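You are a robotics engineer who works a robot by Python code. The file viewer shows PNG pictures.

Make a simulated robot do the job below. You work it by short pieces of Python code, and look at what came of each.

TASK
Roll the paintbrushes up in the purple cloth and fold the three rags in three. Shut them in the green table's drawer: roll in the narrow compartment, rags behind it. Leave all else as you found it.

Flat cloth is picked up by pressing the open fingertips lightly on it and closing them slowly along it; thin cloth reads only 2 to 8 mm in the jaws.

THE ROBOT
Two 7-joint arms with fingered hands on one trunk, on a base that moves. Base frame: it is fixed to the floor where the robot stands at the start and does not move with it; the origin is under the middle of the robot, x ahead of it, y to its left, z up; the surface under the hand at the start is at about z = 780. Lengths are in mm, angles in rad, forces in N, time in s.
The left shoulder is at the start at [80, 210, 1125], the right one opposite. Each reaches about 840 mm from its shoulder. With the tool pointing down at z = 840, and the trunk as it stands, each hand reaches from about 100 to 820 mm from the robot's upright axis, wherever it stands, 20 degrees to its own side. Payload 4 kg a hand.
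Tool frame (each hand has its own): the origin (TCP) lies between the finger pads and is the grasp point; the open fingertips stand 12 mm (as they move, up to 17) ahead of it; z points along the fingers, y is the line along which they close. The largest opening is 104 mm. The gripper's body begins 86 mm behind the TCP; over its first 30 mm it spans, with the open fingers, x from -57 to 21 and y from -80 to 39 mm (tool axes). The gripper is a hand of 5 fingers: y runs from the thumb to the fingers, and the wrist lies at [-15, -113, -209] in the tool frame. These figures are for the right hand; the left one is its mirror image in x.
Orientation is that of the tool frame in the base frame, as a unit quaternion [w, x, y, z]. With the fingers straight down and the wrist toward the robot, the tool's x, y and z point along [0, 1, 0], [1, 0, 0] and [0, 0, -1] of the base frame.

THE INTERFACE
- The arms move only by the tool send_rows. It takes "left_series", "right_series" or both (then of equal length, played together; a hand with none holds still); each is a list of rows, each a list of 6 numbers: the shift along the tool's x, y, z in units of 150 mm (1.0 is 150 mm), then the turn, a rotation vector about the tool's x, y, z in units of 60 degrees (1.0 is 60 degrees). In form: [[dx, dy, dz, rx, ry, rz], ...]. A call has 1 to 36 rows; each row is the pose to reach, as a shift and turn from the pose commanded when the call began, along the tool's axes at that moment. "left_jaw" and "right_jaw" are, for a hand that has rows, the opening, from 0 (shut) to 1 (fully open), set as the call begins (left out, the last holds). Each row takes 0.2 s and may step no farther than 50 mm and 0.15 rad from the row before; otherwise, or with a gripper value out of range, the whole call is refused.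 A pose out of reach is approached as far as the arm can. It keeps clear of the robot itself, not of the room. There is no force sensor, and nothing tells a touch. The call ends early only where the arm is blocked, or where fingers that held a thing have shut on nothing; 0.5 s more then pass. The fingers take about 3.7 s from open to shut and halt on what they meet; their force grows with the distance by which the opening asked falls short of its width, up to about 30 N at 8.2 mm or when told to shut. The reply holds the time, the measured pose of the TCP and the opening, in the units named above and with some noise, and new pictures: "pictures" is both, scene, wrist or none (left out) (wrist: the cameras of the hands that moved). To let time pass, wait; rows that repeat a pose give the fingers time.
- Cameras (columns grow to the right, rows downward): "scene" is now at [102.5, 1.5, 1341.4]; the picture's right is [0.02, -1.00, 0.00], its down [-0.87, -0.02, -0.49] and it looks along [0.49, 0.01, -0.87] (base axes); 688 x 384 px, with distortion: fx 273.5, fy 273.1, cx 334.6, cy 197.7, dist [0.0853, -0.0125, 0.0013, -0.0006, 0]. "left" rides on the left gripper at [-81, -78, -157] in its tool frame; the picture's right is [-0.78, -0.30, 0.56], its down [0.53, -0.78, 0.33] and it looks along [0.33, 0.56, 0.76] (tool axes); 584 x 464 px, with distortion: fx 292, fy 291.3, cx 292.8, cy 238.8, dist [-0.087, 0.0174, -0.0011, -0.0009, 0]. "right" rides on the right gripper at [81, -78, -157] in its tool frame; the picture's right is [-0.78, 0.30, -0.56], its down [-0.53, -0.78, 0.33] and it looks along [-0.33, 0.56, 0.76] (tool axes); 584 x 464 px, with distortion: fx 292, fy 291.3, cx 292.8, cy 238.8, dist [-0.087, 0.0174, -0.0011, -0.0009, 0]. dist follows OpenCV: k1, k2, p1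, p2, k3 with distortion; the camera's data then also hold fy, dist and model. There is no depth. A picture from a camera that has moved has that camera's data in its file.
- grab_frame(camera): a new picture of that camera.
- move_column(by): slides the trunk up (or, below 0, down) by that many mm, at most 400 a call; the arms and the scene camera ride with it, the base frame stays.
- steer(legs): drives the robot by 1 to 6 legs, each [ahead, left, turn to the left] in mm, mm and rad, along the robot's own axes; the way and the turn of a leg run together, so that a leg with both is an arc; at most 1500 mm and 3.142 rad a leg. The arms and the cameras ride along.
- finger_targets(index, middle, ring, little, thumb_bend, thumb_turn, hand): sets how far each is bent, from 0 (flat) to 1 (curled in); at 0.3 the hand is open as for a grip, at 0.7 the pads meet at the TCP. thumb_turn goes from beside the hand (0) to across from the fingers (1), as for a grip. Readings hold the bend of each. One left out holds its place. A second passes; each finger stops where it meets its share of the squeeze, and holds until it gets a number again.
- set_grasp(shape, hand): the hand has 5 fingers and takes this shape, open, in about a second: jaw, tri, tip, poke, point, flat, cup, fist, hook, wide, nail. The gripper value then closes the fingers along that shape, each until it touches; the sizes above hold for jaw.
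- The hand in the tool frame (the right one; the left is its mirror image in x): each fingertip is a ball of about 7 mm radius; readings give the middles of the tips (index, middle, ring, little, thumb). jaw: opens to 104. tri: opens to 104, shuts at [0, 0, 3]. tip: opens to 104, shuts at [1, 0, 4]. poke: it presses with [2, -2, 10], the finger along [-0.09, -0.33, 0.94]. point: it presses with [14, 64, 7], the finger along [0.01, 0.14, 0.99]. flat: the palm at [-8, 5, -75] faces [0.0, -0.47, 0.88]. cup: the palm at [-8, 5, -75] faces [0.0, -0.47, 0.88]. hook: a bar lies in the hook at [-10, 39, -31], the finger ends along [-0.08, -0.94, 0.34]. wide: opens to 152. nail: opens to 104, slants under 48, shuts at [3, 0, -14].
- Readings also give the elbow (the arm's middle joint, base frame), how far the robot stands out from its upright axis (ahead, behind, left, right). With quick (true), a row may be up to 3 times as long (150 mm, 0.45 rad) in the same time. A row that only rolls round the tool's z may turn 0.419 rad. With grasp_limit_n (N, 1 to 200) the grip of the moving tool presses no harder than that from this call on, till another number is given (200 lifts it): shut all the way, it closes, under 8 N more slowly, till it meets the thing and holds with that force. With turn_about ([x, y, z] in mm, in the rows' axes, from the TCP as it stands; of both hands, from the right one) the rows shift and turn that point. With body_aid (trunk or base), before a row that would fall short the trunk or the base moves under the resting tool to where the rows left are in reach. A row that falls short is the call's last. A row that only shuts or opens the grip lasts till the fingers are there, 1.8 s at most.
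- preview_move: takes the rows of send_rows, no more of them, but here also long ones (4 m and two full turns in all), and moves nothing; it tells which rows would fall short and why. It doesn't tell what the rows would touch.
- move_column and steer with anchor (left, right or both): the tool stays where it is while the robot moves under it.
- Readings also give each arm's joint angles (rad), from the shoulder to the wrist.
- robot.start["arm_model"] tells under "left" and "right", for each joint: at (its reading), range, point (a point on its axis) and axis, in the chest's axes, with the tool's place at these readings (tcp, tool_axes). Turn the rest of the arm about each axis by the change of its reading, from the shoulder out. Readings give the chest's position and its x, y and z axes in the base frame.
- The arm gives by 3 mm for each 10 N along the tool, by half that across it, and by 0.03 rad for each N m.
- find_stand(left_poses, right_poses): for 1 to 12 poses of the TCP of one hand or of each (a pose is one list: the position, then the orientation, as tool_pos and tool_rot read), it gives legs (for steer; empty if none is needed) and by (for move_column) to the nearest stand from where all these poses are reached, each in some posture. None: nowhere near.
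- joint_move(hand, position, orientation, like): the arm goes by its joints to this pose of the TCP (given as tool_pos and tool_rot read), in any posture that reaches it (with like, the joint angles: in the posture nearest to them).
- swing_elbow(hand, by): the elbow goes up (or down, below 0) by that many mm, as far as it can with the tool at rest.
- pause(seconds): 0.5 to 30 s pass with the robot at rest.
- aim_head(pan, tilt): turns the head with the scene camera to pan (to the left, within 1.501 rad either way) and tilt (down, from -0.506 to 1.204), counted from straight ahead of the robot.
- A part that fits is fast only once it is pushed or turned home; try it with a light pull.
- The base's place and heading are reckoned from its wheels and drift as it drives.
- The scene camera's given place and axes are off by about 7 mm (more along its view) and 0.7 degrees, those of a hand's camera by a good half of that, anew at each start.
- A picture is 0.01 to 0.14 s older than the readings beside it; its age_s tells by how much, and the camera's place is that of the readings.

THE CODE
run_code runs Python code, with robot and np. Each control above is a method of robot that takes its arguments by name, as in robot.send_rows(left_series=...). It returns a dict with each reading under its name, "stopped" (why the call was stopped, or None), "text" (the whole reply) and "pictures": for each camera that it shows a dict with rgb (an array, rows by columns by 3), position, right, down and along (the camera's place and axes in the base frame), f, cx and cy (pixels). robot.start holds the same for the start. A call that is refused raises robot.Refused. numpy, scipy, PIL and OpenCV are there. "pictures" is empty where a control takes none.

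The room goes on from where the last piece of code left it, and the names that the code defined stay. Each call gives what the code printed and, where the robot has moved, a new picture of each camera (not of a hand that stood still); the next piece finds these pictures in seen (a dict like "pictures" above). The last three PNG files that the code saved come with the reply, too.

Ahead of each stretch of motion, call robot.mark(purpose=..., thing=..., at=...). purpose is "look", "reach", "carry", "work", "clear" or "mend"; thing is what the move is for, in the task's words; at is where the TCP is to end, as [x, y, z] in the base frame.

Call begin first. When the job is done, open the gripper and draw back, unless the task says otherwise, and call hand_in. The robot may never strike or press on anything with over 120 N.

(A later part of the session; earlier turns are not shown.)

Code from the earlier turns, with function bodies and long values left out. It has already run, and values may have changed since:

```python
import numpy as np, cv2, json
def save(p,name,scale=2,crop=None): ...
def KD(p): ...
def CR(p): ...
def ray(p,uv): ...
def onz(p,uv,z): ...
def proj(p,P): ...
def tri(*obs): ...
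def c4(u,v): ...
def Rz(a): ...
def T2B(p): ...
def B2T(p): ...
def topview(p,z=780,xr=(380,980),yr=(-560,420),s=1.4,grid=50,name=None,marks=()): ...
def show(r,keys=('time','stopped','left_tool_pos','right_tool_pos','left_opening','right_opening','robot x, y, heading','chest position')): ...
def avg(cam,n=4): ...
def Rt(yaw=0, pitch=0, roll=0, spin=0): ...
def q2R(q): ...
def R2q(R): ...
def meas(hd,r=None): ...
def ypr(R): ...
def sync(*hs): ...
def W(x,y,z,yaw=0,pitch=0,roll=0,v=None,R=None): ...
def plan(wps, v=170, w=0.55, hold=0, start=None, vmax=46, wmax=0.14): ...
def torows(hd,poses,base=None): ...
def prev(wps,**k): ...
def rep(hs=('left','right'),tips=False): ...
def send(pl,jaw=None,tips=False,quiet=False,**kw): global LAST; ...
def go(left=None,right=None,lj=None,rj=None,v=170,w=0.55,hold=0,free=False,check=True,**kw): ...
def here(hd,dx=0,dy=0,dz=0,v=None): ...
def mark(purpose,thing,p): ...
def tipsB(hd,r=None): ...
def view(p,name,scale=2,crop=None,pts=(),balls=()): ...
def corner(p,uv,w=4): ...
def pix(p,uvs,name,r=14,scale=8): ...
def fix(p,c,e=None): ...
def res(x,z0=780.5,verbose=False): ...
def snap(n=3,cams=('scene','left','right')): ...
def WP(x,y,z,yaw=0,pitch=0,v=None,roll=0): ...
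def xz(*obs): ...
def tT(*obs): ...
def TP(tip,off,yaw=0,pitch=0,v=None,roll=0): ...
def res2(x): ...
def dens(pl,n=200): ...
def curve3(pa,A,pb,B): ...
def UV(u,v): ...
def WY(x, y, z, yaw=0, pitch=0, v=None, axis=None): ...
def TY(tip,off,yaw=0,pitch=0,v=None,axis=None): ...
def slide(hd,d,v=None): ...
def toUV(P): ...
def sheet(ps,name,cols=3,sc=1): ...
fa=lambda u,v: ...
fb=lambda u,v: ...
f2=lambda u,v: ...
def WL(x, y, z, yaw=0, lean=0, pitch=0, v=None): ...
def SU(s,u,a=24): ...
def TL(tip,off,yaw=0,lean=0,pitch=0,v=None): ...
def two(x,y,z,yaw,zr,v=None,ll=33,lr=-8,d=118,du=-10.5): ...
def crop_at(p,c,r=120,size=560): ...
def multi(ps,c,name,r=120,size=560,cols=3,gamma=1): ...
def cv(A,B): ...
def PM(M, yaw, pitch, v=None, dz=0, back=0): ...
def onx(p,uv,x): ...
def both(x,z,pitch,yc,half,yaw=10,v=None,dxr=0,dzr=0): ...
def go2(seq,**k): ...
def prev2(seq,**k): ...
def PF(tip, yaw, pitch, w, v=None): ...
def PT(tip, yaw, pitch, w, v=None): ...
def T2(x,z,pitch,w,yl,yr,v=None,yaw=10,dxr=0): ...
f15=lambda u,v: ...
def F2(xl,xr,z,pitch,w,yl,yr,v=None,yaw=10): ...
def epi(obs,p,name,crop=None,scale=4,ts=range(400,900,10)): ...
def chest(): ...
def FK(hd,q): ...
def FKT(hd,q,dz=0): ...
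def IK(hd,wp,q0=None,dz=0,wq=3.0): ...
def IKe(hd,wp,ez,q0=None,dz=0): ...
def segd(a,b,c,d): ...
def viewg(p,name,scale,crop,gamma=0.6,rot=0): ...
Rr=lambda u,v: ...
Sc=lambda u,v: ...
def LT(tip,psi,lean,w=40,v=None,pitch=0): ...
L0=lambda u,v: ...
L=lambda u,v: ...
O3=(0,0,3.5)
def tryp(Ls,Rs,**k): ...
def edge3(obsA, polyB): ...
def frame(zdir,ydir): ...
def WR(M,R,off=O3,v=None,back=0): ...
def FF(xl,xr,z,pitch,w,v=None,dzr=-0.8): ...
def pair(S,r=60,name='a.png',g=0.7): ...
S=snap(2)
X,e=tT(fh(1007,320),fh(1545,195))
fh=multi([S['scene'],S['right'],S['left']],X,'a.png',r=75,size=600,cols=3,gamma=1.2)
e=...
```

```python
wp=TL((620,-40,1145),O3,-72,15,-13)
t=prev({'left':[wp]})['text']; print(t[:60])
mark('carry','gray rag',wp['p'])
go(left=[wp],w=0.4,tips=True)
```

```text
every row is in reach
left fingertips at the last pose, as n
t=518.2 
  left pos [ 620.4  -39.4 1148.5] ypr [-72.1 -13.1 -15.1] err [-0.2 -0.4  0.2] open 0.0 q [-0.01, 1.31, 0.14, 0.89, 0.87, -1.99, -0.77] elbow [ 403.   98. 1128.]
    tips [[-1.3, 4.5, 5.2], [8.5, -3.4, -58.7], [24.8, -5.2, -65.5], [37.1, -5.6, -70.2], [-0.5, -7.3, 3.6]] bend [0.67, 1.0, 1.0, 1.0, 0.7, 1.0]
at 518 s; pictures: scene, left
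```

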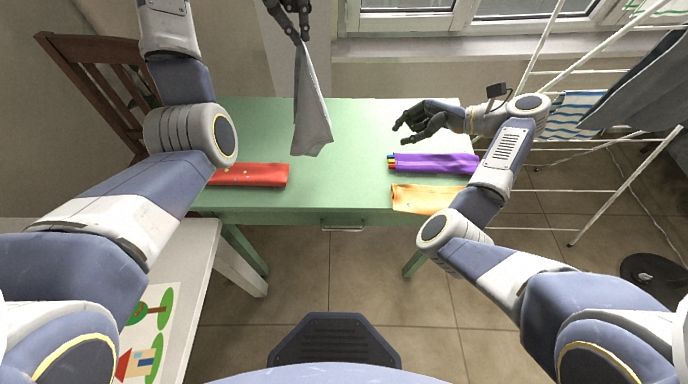

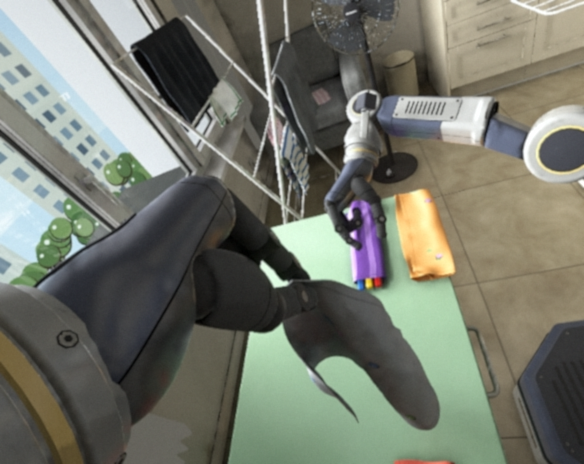

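```python
S=snap(2)
fh=multi([S['scene'],S['right'],S['left']],(590,-95,945),'a.png',r=110,size=600,cols=3,gamma=1.1)
```

```text
at 523 s; pictures: a.png
```

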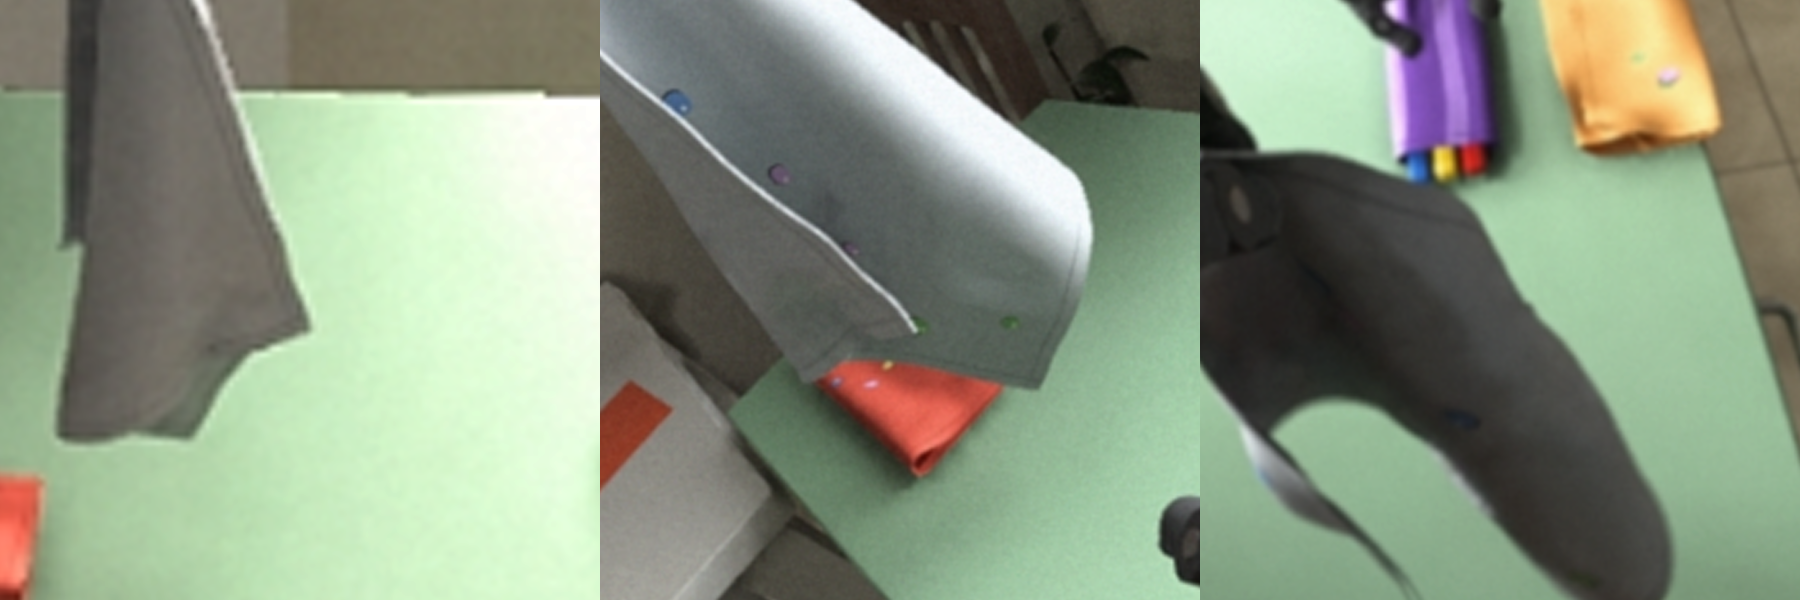

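```python
S=snap(2)
X,e=tT(fh(311,329),fh(918,333)); print(X,e)
fh=multi([S['scene'],S['right']],X,'a.png',r=60,size=800,cols=2,gamma=1.0)
```

```text
[585.6 -99.1 933.7] [0.6, 0.6]
at 523 s; pictures: a.png
```

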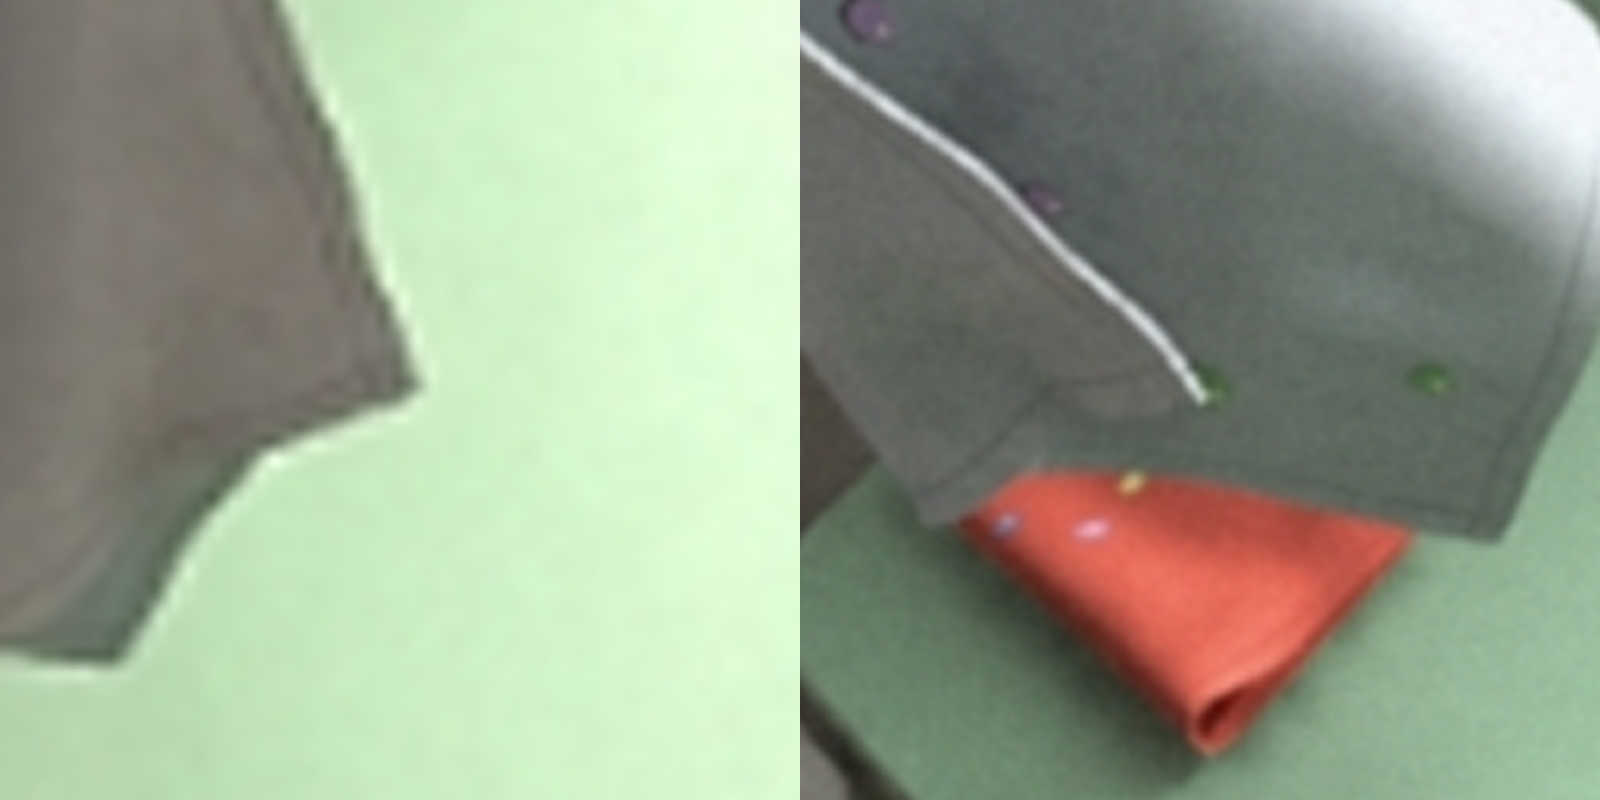

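```python
C,e=tT(fh(422,388),fh(1205,403)); print('C',C,e)
print('top',edge3([fh(400,330),fh(368,250),fh(340,150),fh(300,55)],[fh(1205,403),fh(1150,325),fh(1060,248),fh(975,165),fh(801,38)]))
print('hem',edge3([fh(370,412),fh(310,435),fh(262,455),fh(200,480)],[fh(1205,403),fh(1150,418),fh(1090,412),fh(1055,420),fh(1030,460),fh(990,495),fh(930,527)]))
```

```text
C [ 585.8 -100.8  935.5] [1.0, 1.0]
top [(array([588.2, -96.8, 948.2]), np.float64(0.2)), (array([587.7, -91.8, 966.9]), np.float64(0.1)), (array([587.6, -87.7, 988.6]), np.float64(0.2)), (array([ 584.3,  -82.1, 1011.1]), np.float64(0.3))]
hem [(array([586.5, -91.8, 930. ]), np.float64(0.7)), (array([586.6, -81.5, 923.9]), np.float64(0.1)), (array([574.7, -74.1, 932.6]), np.float64(0.0)), (array([580.8, -62.9, 918.9]), np.float64(0.1))]
at 523 s; pictures: none, as the robot has not moved
```

```python
R=frame((-0.08,0.93,-0.35),(1,0.08,0.0)); print(ypr(R))
M=np.array([589,-83.5,942.5])
qa=WR(M,R,back=50,v=140); qb=WR(M,R,v=60)
t=prev({'right':[qa,qb]})['text']; print(t[:100])
if t.startswith('every'):
    mark('reach','gray rag corner',qb['p'])
    go(right=[qa,qb],rj=26,tips=True)
    S=snap(2)
    fh=multi([S['scene'],S['right'],S['left']],M,'a.png',r=60,size=600,cols=3)
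```

```text
[ 4.9  0.1 69.4]
every row is in reach
right fingertips at the last pose, as now bent (base frame): [[607.0, 100.0, 9
t=524.9 
  right pos [589.3 -87.  944.5] ypr [ 4.8 -0.  69.6] err [ 0.  -0.2  0.8] open 26.6 q [-0.59, 0.42, 0.76, 1.41, 0.92, -1.21, 0.05] elbow [ 200. -244.  944.]
    tips [[0.1, 20.1, 4.3], [-7.4, -4.2, -47.5], [-24.5, -7.5, -55.0], [-37.4, -8.3, -62.9], [-0.4, -21.0, 3.7]] bend [0.59, 0.93, 0.95, 0.96, 0.59, 1.0]
at 525 s; pictures: scene, right, a.png
```

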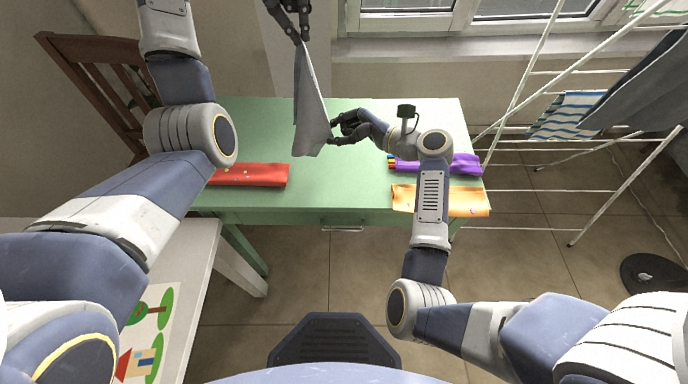

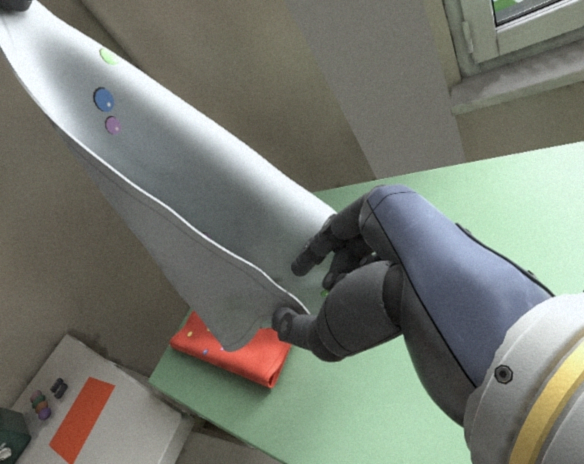

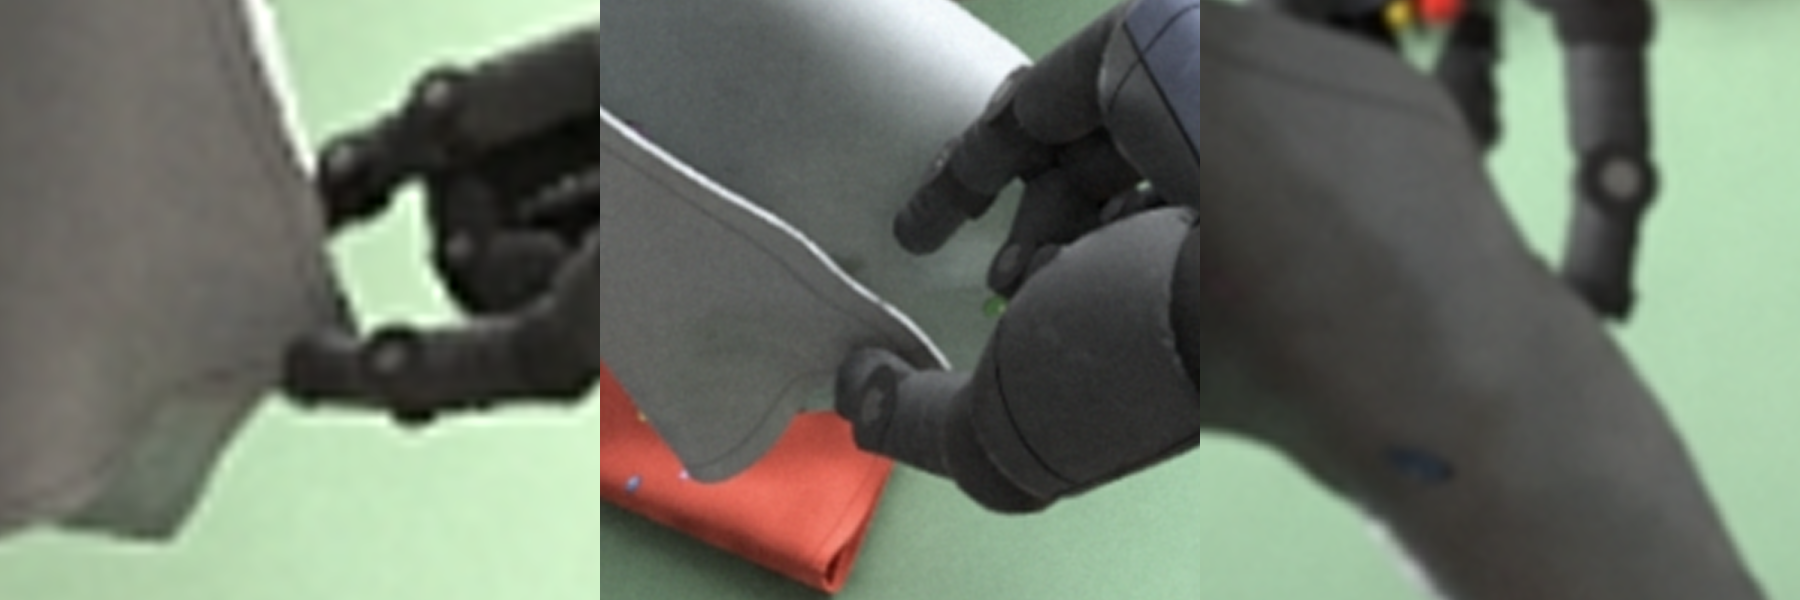

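```python
go(right=[here('right',-4,2.5,-2,v=15)],rj=0,hold=5,tips=True,grasp_limit_n=15)
S=snap(2)
fh=multi([S['scene'],S['right'],S['left']],M,'a.png',r=60,size=600,cols=3)
```

```text
t=526.8 
  right pos [585.4 -84.1 942. ] ypr [ 4.9 -0.  69.5] err [0.1 0.1 0.3] open 0.0 q [-0.6, 0.4, 0.76, 1.42, 0.93, -1.19, 0.05] elbow [ 196. -245.  942.]
    tips [[3.5, 5.2, 4.2], [-8.4, -4.6, -48.9], [-25.0, -7.3, -57.1], [-37.3, -8.3, -62.9], [-0.9, -6.7, 3.6]] bend [0.69, 0.94, 0.96, 0.97, 0.7, 1.0]
at 529 s; pictures: scene, right, a.png
```

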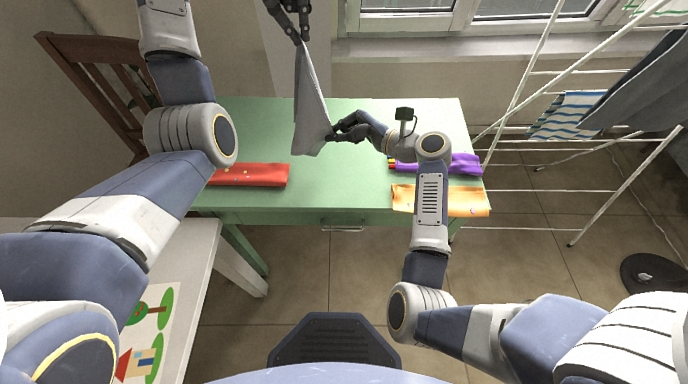

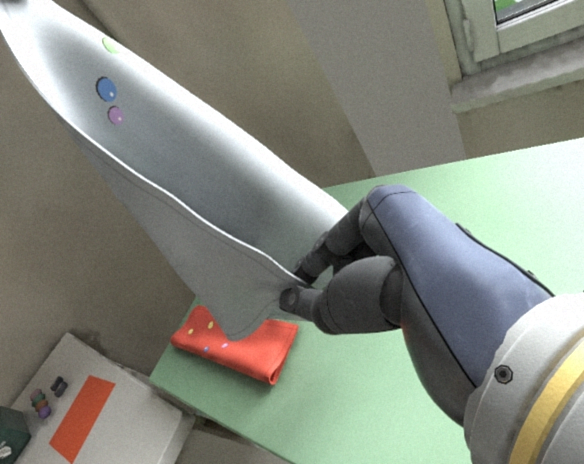

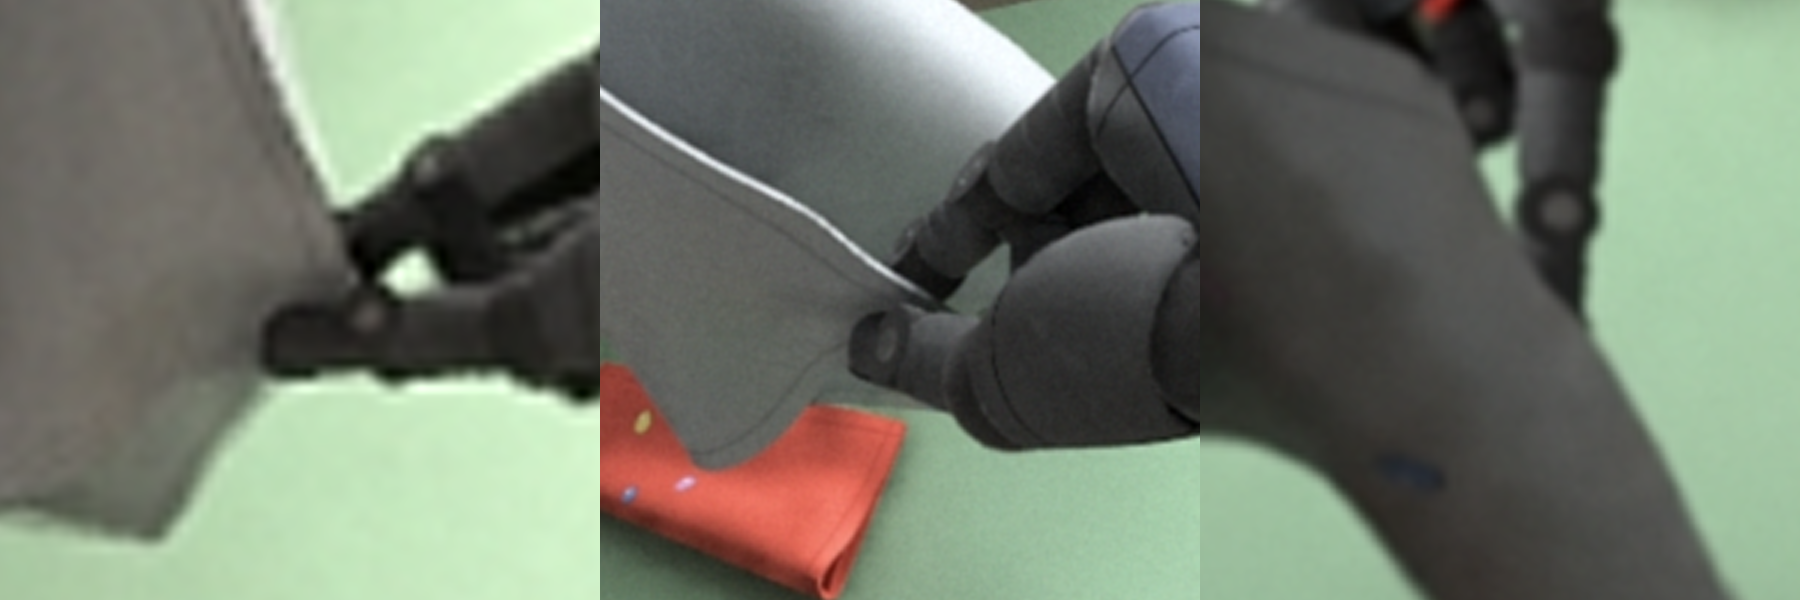

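```python
LL=38
def both2(x,z,pitch,yc,half,v=None,dxr=0): return TL((x,yc+half,z),O3,-6,LL,pitch,v),PM((x+dxr,yc-half,z),10,pitch,v)
yc=-106; hf=106
a=(TL((605,-18,1112),O3,-40,26,-26),TL((582,-160,972),O3,8,-38,-20))
seq=[a,both2(560,1065,-45,yc,hf)]
if tryp([s[0] for s in seq],[s[1] for s in seq]):
    mark('work','gray rag',seq[-1][1]['p'])
    go2(seq,v=130,w=0.5,tips=True)
    S=snap(2)
    fh=multi([S['scene'],S['right'],S['left']],(570,-106,970),'a.png',r=200,size=600,cols=3)
```

```text
15 199 212 every row is in reach left fingertips at the last pose, as now bent (base frame): [[539.0, 162.0, 1068.0], [494.0, 202.0, 1094.0], [492.0, 219.0, 1089.0], [492.0, 231.0, 1086.0], [530.0, 162.0, 1059.0]] right fingertips at the last pose, as now bent (base fram
t=532.8 
  left pos [ 556.8    1.3 1067.3] ypr [ -6.4 -44.9 -37.7] err [-1.5 -1.1  0.3] open 0.0 q [-0.13, 0.15, 0.37, 1.98, 1.09, -1.02, -0.45] elbow [145.  94. 925.]
    tips [[-1.6, 5.6, 5.1], [8.5, -3.4, -58.7], [24.8, -5.2, -65.5], [37.1, -5.6, -70.2], [-0.5, -7.3, 3.6]] bend [0.67, 1.0, 1.0, 1.0, 0.7, 1.0]
  right pos [ 557.3 -212.9 1068.2] ypr [  9.9 -45.2   0.2] err [-0.3 -0.5  0.7] open 0.0 q [-0.74, 0.1, 0.54, 2.2, -0.04, -0.85, -0.02] elbow [ 122. -299.  924.]
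    tips [[1.7, 3.7, 4.0], [-8.5, -1.4, -59.3], [-24.9, -3.9, -66.1], [-36.9, -5.7, -69.2], [-0.8, -5.9, 2.9]] bend [0.7, 1.0, 1.0, 1.0, 0.7, 1.0]
at 534 s; pictures: scene, right, left, a.png
```

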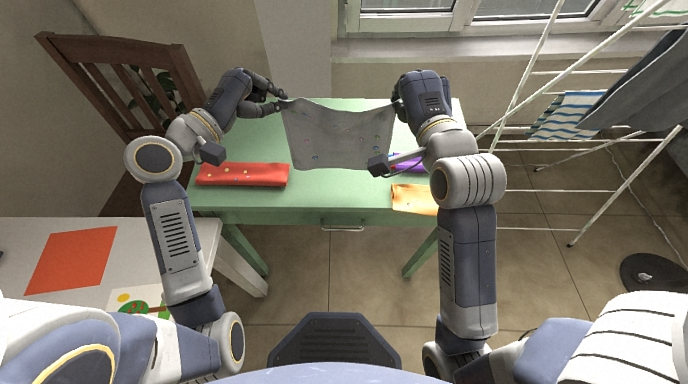

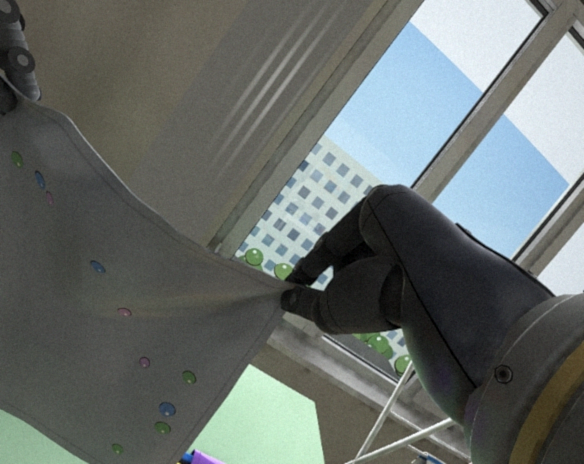

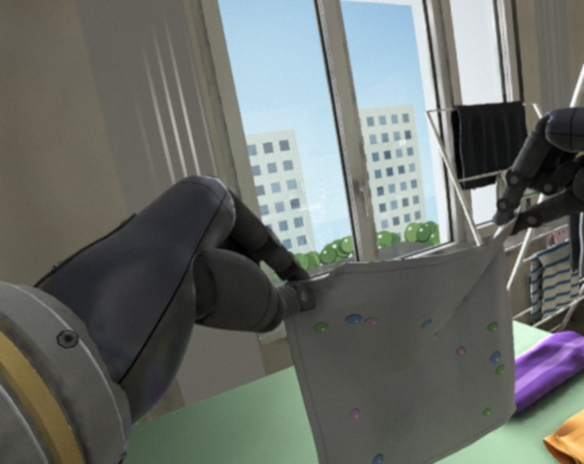

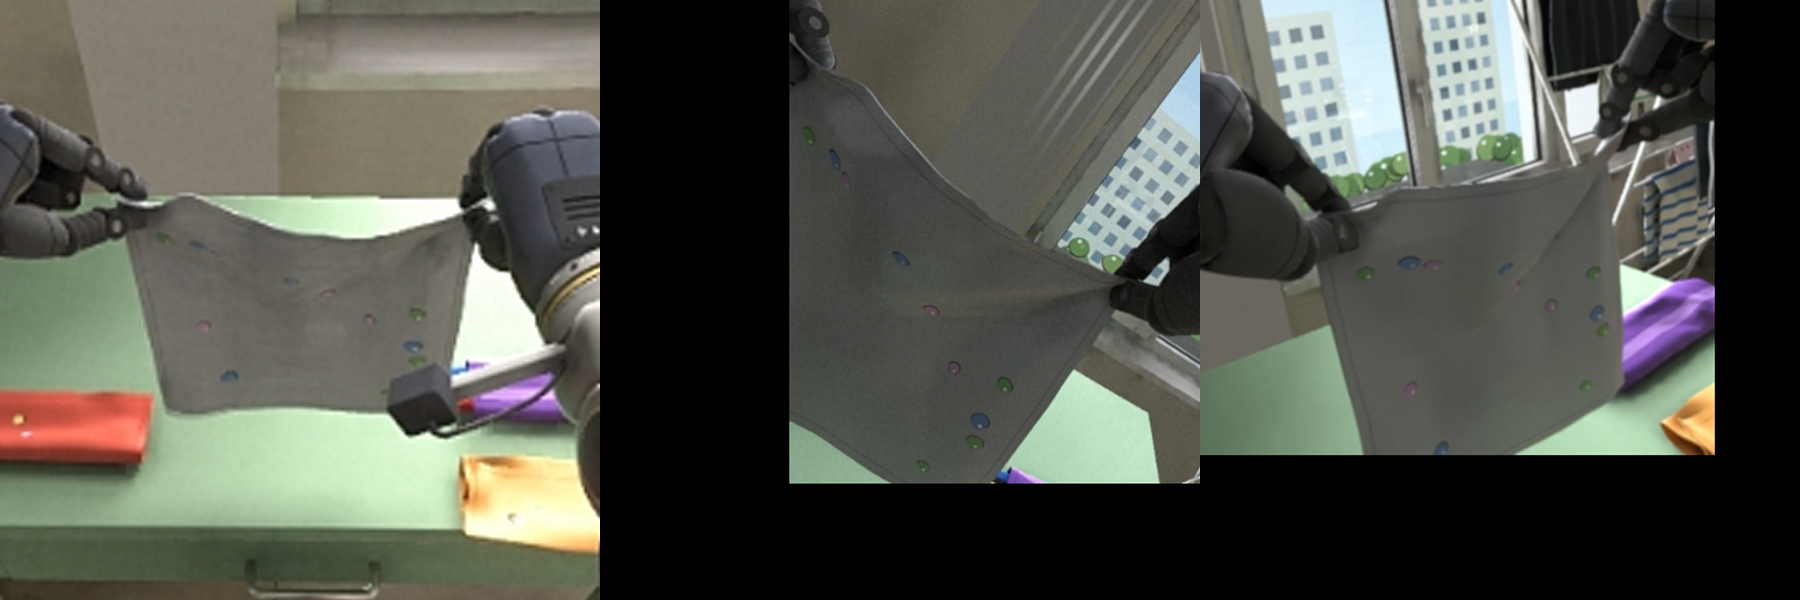

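```python
yc=-108; hf=109
seq=[both2(485,1042,-48,yc,hf,v=130),both2(452,1022,-50,yc,hf,v=60),both2(448,1000,-52,yc,hf,v=50),both2(454,980,-52,yc,hf,v=50)]
prev2(seq)
mark('work','gray rag',seq[-1][1]['p'])
go2(seq,tips=True)
S=snap(1)
fh=multi([S['scene'],S['right'],S['left']],(470,-108,850),'a.png',r=200,size=600,cols=3)
```

```text
['every row is in reach', 'left fingertips at the last pose, as now bent (base frame): [[438.0, 132.0, 984.0], [389.0, 171.0, 1004.0], [388.0, 188.0, 1000.0], [388.0, 200.0, 997.0], [429.0, 132.0, 973.0]]']
t=537.5 
  left pos [451.2   3.7 981.6] ypr [ -6.2 -51.7 -37.5] err [-0.9  0.4 -0.1] open 0.0 q [-0.05, -0.41, 0.28, 2.01, 1.75, -0.82, -1.2] elbow [-20. 106. 958.]
    tips [[-1.6, 5.6, 5.1], [8.5, -3.4, -58.7], [24.8, -5.2, -65.5], [37.1, -5.6, -70.2], [-0.5, -7.3, 3.6]] bend [0.67, 1.0, 1.0, 1.0, 0.7, 1.0]
  right pos [ 450.7 -217.7  982. ] ypr [ 10.2 -51.8  -0.4] err [-0.6 -0.2 -0.2] open 0.0 q [-0.23, -0.61, -0.09, 2.22, -1.17, -0.14, 1.12] elbow [ -65. -360.  990.]
    tips [[1.7, 3.7, 4.0], [-8.5, -1.4, -59.3], [-24.9, -3.6, -65.3], [-36.9, -5.7, -69.2], [-0.8, -5.9, 2.9]] bend [0.7, 1.0, 1.0, 1.0, 0.7, 1.0]
at 538 s; pictures: scene, right, left, a.png
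```

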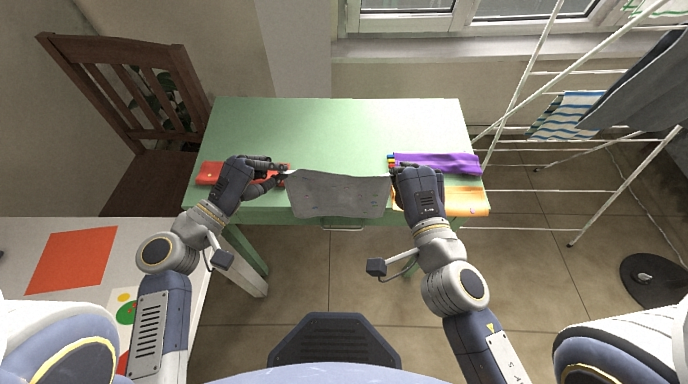

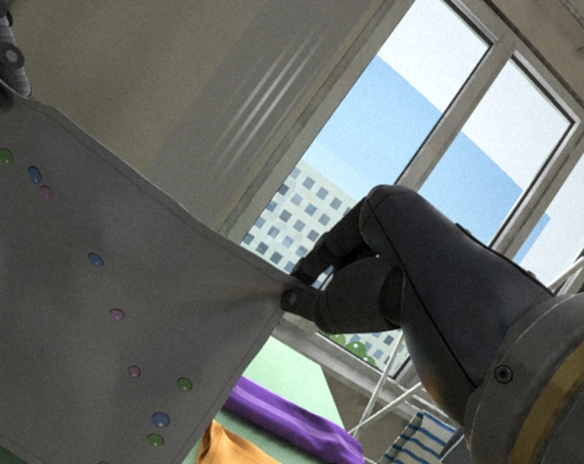

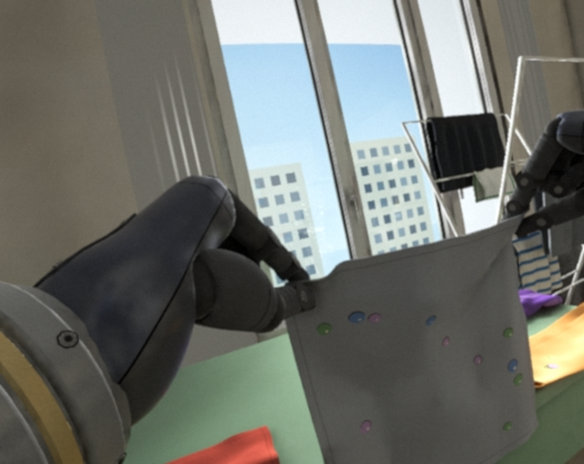

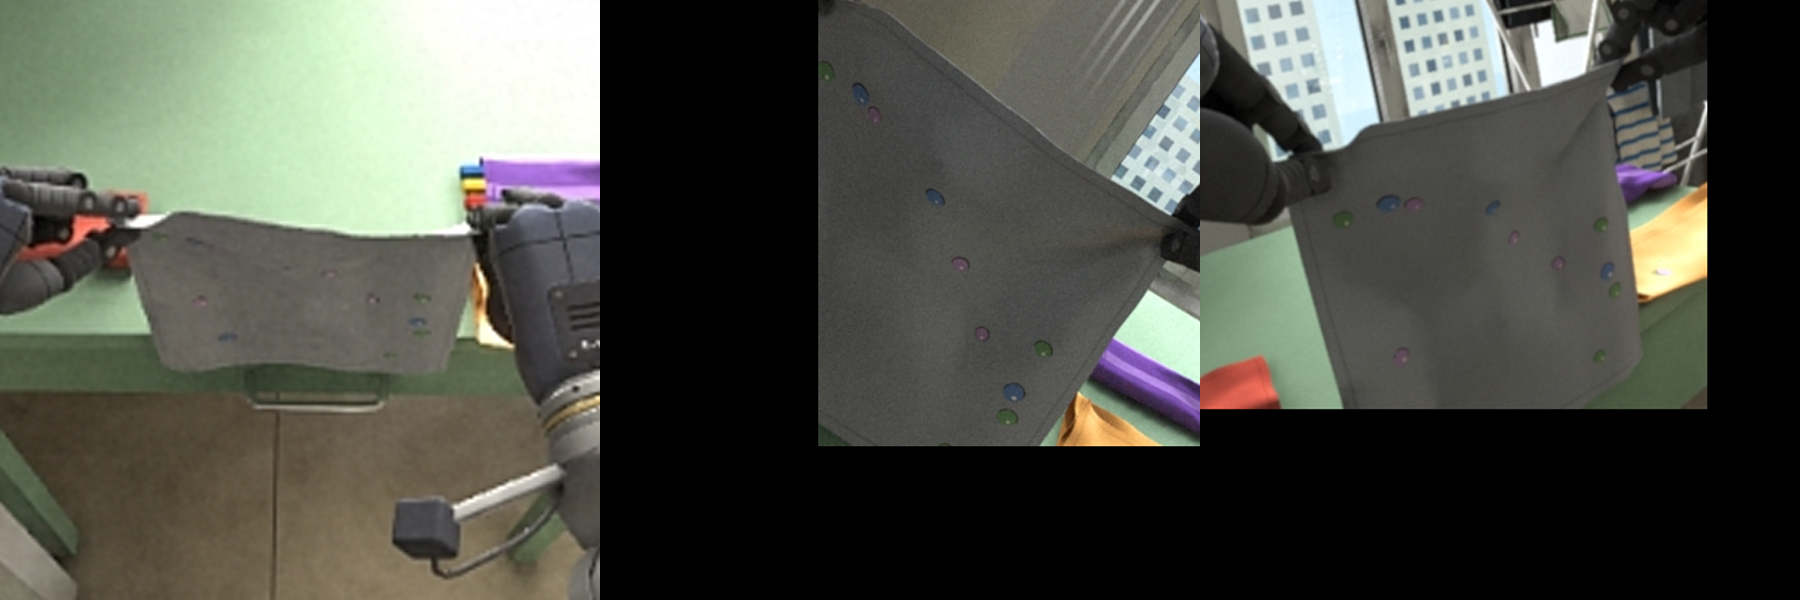

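```python
seq=[both2(488,965,-48,yc,hf,v=90),both2(530,929,-38,yc,hf,v=120),both2(578,883,-27,yc,hf,v=120),both2(616,848,-17,yc,hf,v=100),both2(638,830,-15,yc,hf,v=70),both2(659,817,-18,yc,hf,v=50)]
prev2(seq)
mark('work','gray rag',seq[-1][1]['p'])
go2(seq,tips=True)
S=snap(3,('scene',))
topview(S['scene'],780,(400,760),(-330,130),3,50,'a.png');
```

```text
['every row is in reach', 'left fingertips at the last pose, as now bent (base frame): [[636.0, 193.0, 818.0], [605.0, 235.0, 858.0], [601.0, 251.0, 853.0], [599.0, 263.0, 849.0], [622.0, 191.0, 814.0]]']
t=541.6 
  left pos [658.7   3.2 819.3] ypr [ -5.8 -18.  -37.7] err [ 0.4  0.  -0.3] open 0.0 q [-0.07, 0.42, 0.32, 1.08, 0.97, -0.91, -0.66] elbow [222.  91. 943.]
    tips [[-1.6, 5.6, 5.1], [8.5, -3.4, -58.7], [24.8, -5.2, -65.5], [37.1, -5.6, -70.2], [-0.5, -7.3, 3.6]] bend [0.67, 1.0, 1.0, 1.0, 0.7, 1.0]
  right pos [ 657.7 -217.5  820.1] ypr [  9.9 -18.2   0.1] err [-0.3 -0.3 -0.2] open 0.0 q [-0.74, 0.42, 0.86, 1.35, 0.02, -0.71, -0.41] elbow [ 191. -229.  946.]
    tips [[1.1, 4.7, 3.4], [-8.5, -1.4, -59.3], [-24.9, -3.6, -65.3], [-36.9, -5.7, -69.2], [-1.8, -4.9, 2.9]] bend [0.69, 1.0, 1.0, 1.0, 0.7, 1.0]
at 542 s; pictures: scene, right, left, a.png
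```

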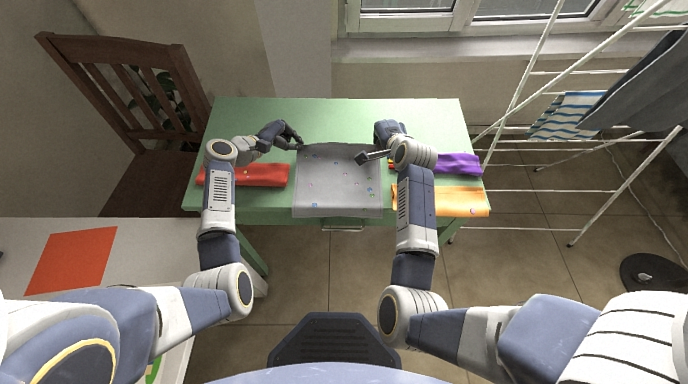

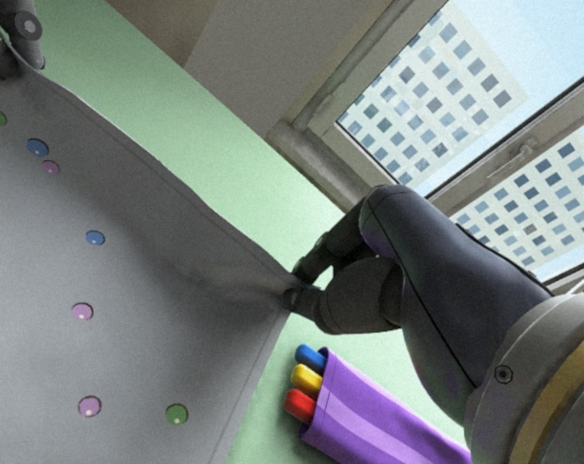

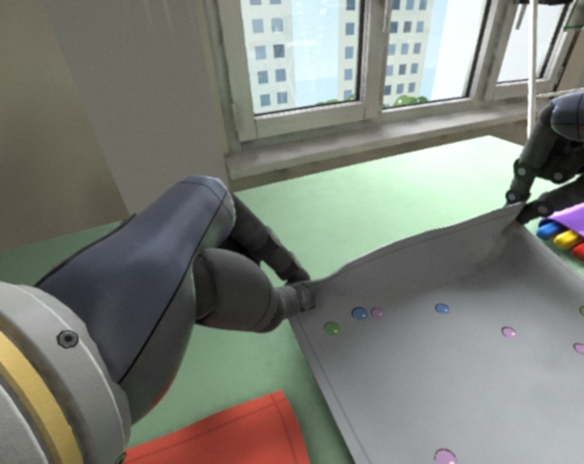

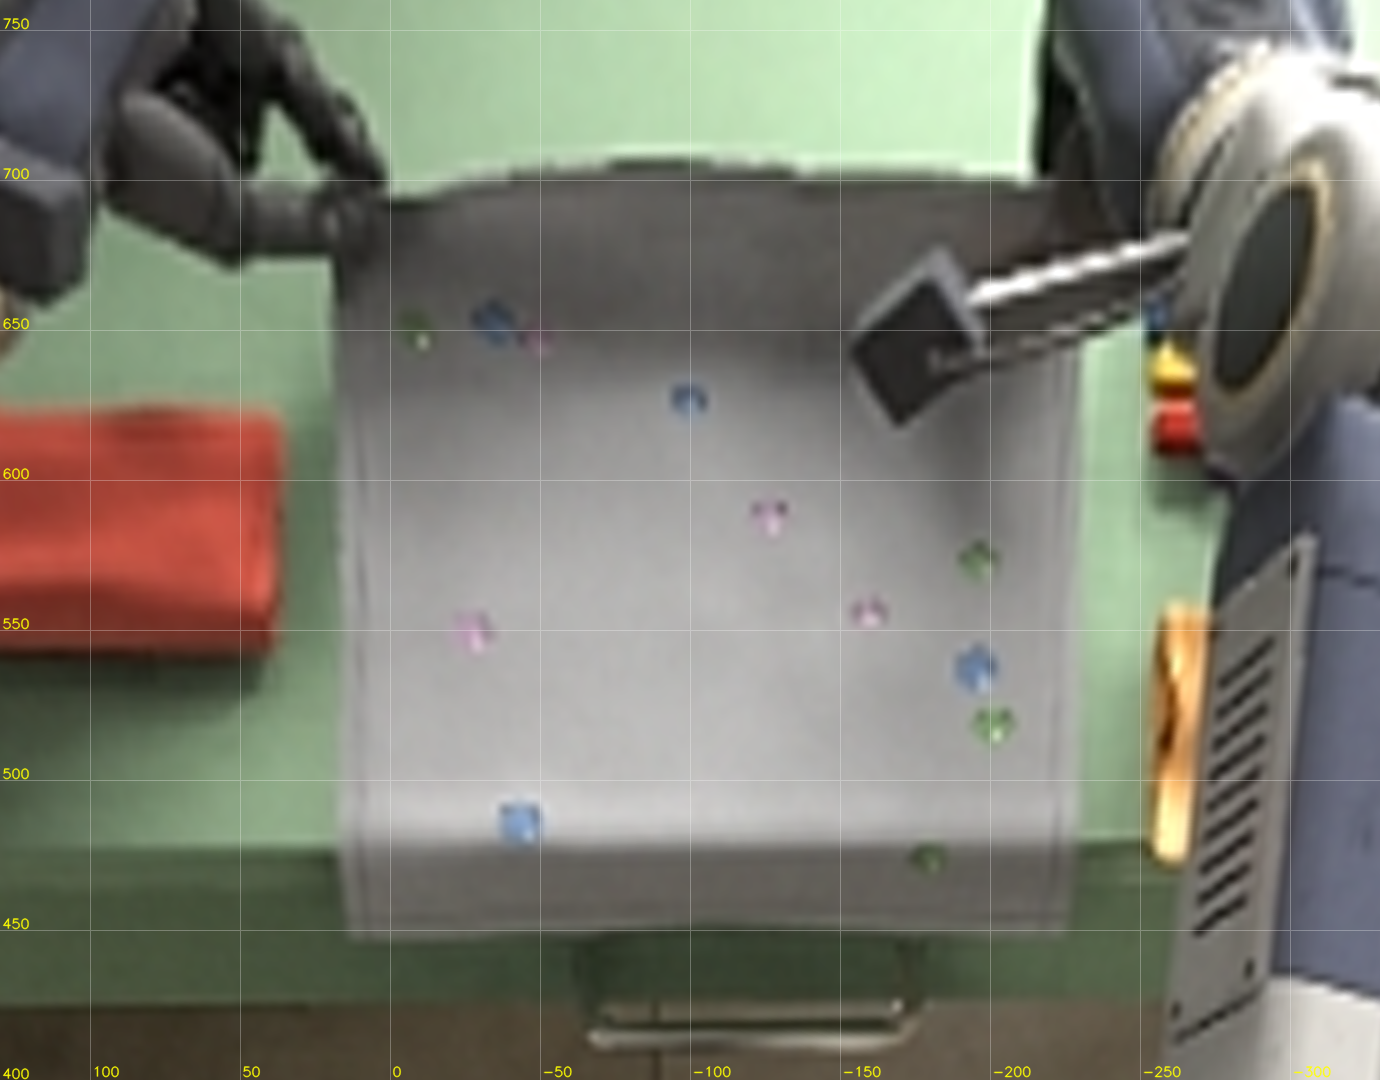

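```python
yc=-107; hf=110
go2([both2(668,817,-18,yc,hf,v=35)],quiet=True)
seq=[both2(652,838,-18,yc,hf,v=70),both2(628,845,-20,yc,hf,v=80),both2(604,834,-23,yc,hf,v=70),both2(588,814,-26,yc,hf,v=55),both2(582,799,-28,yc,hf,v=40)]
prev2(seq)
go2(seq,tips=True)
S=snap(3)
topview(S['scene'],788,(400,700),(-300,130),3,50,'a.png')
fh=multi([S['right'],S['left']],(570,-107,790),'b.png',r=150,size=800,cols=2)
```

```text
['every row is in reach', 'left fingertips at the last pose, as now bent (base frame): [[561.0, 172.0, 801.0], [524.0, 213.0, 836.0], [521.0, 230.0, 831.0], [520.0, 242.0, 827.0], [549.0, 171.0, 795.0]]']
t=545.9 
  left pos [580.5   5.6 800.8] ypr [ -5.8 -27.7 -37.9] err [-0.4  0.3 -0.6] open 0.0 q [-0.11, 0.1, 0.34, 1.28, 1.33, -0.84, -0.98] elbow [130.  97. 925.]
    tips [[-1.6, 5.6, 5.1], [8.5, -3.4, -58.7], [24.8, -5.2, -65.5], [37.1, -5.6, -70.2], [-0.5, -7.3, 3.6]] bend [0.67, 1.0, 1.0, 1.0, 0.7, 1.0]
  right pos [ 579.4 -217.1  802.3] ypr [ 10.  -27.9   0.3] err [-0.9  0.2  0.2] open 0.0 q [-1.01, -0.05, 0.8, 1.57, -0.04, -0.4, 0.09] elbow [  92. -331.  926.]
    tips [[1.1, 4.7, 3.4], [-8.5, -1.4, -59.3], [-24.9, -3.6, -65.3], [-36.9, -5.7, -69.2], [-1.8, -4.9, 2.9]] bend [0.69, 1.0, 1.0, 1.0, 0.7, 1.0]
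at 546 s; pictures: scene, right, left, a.png, b.png
```

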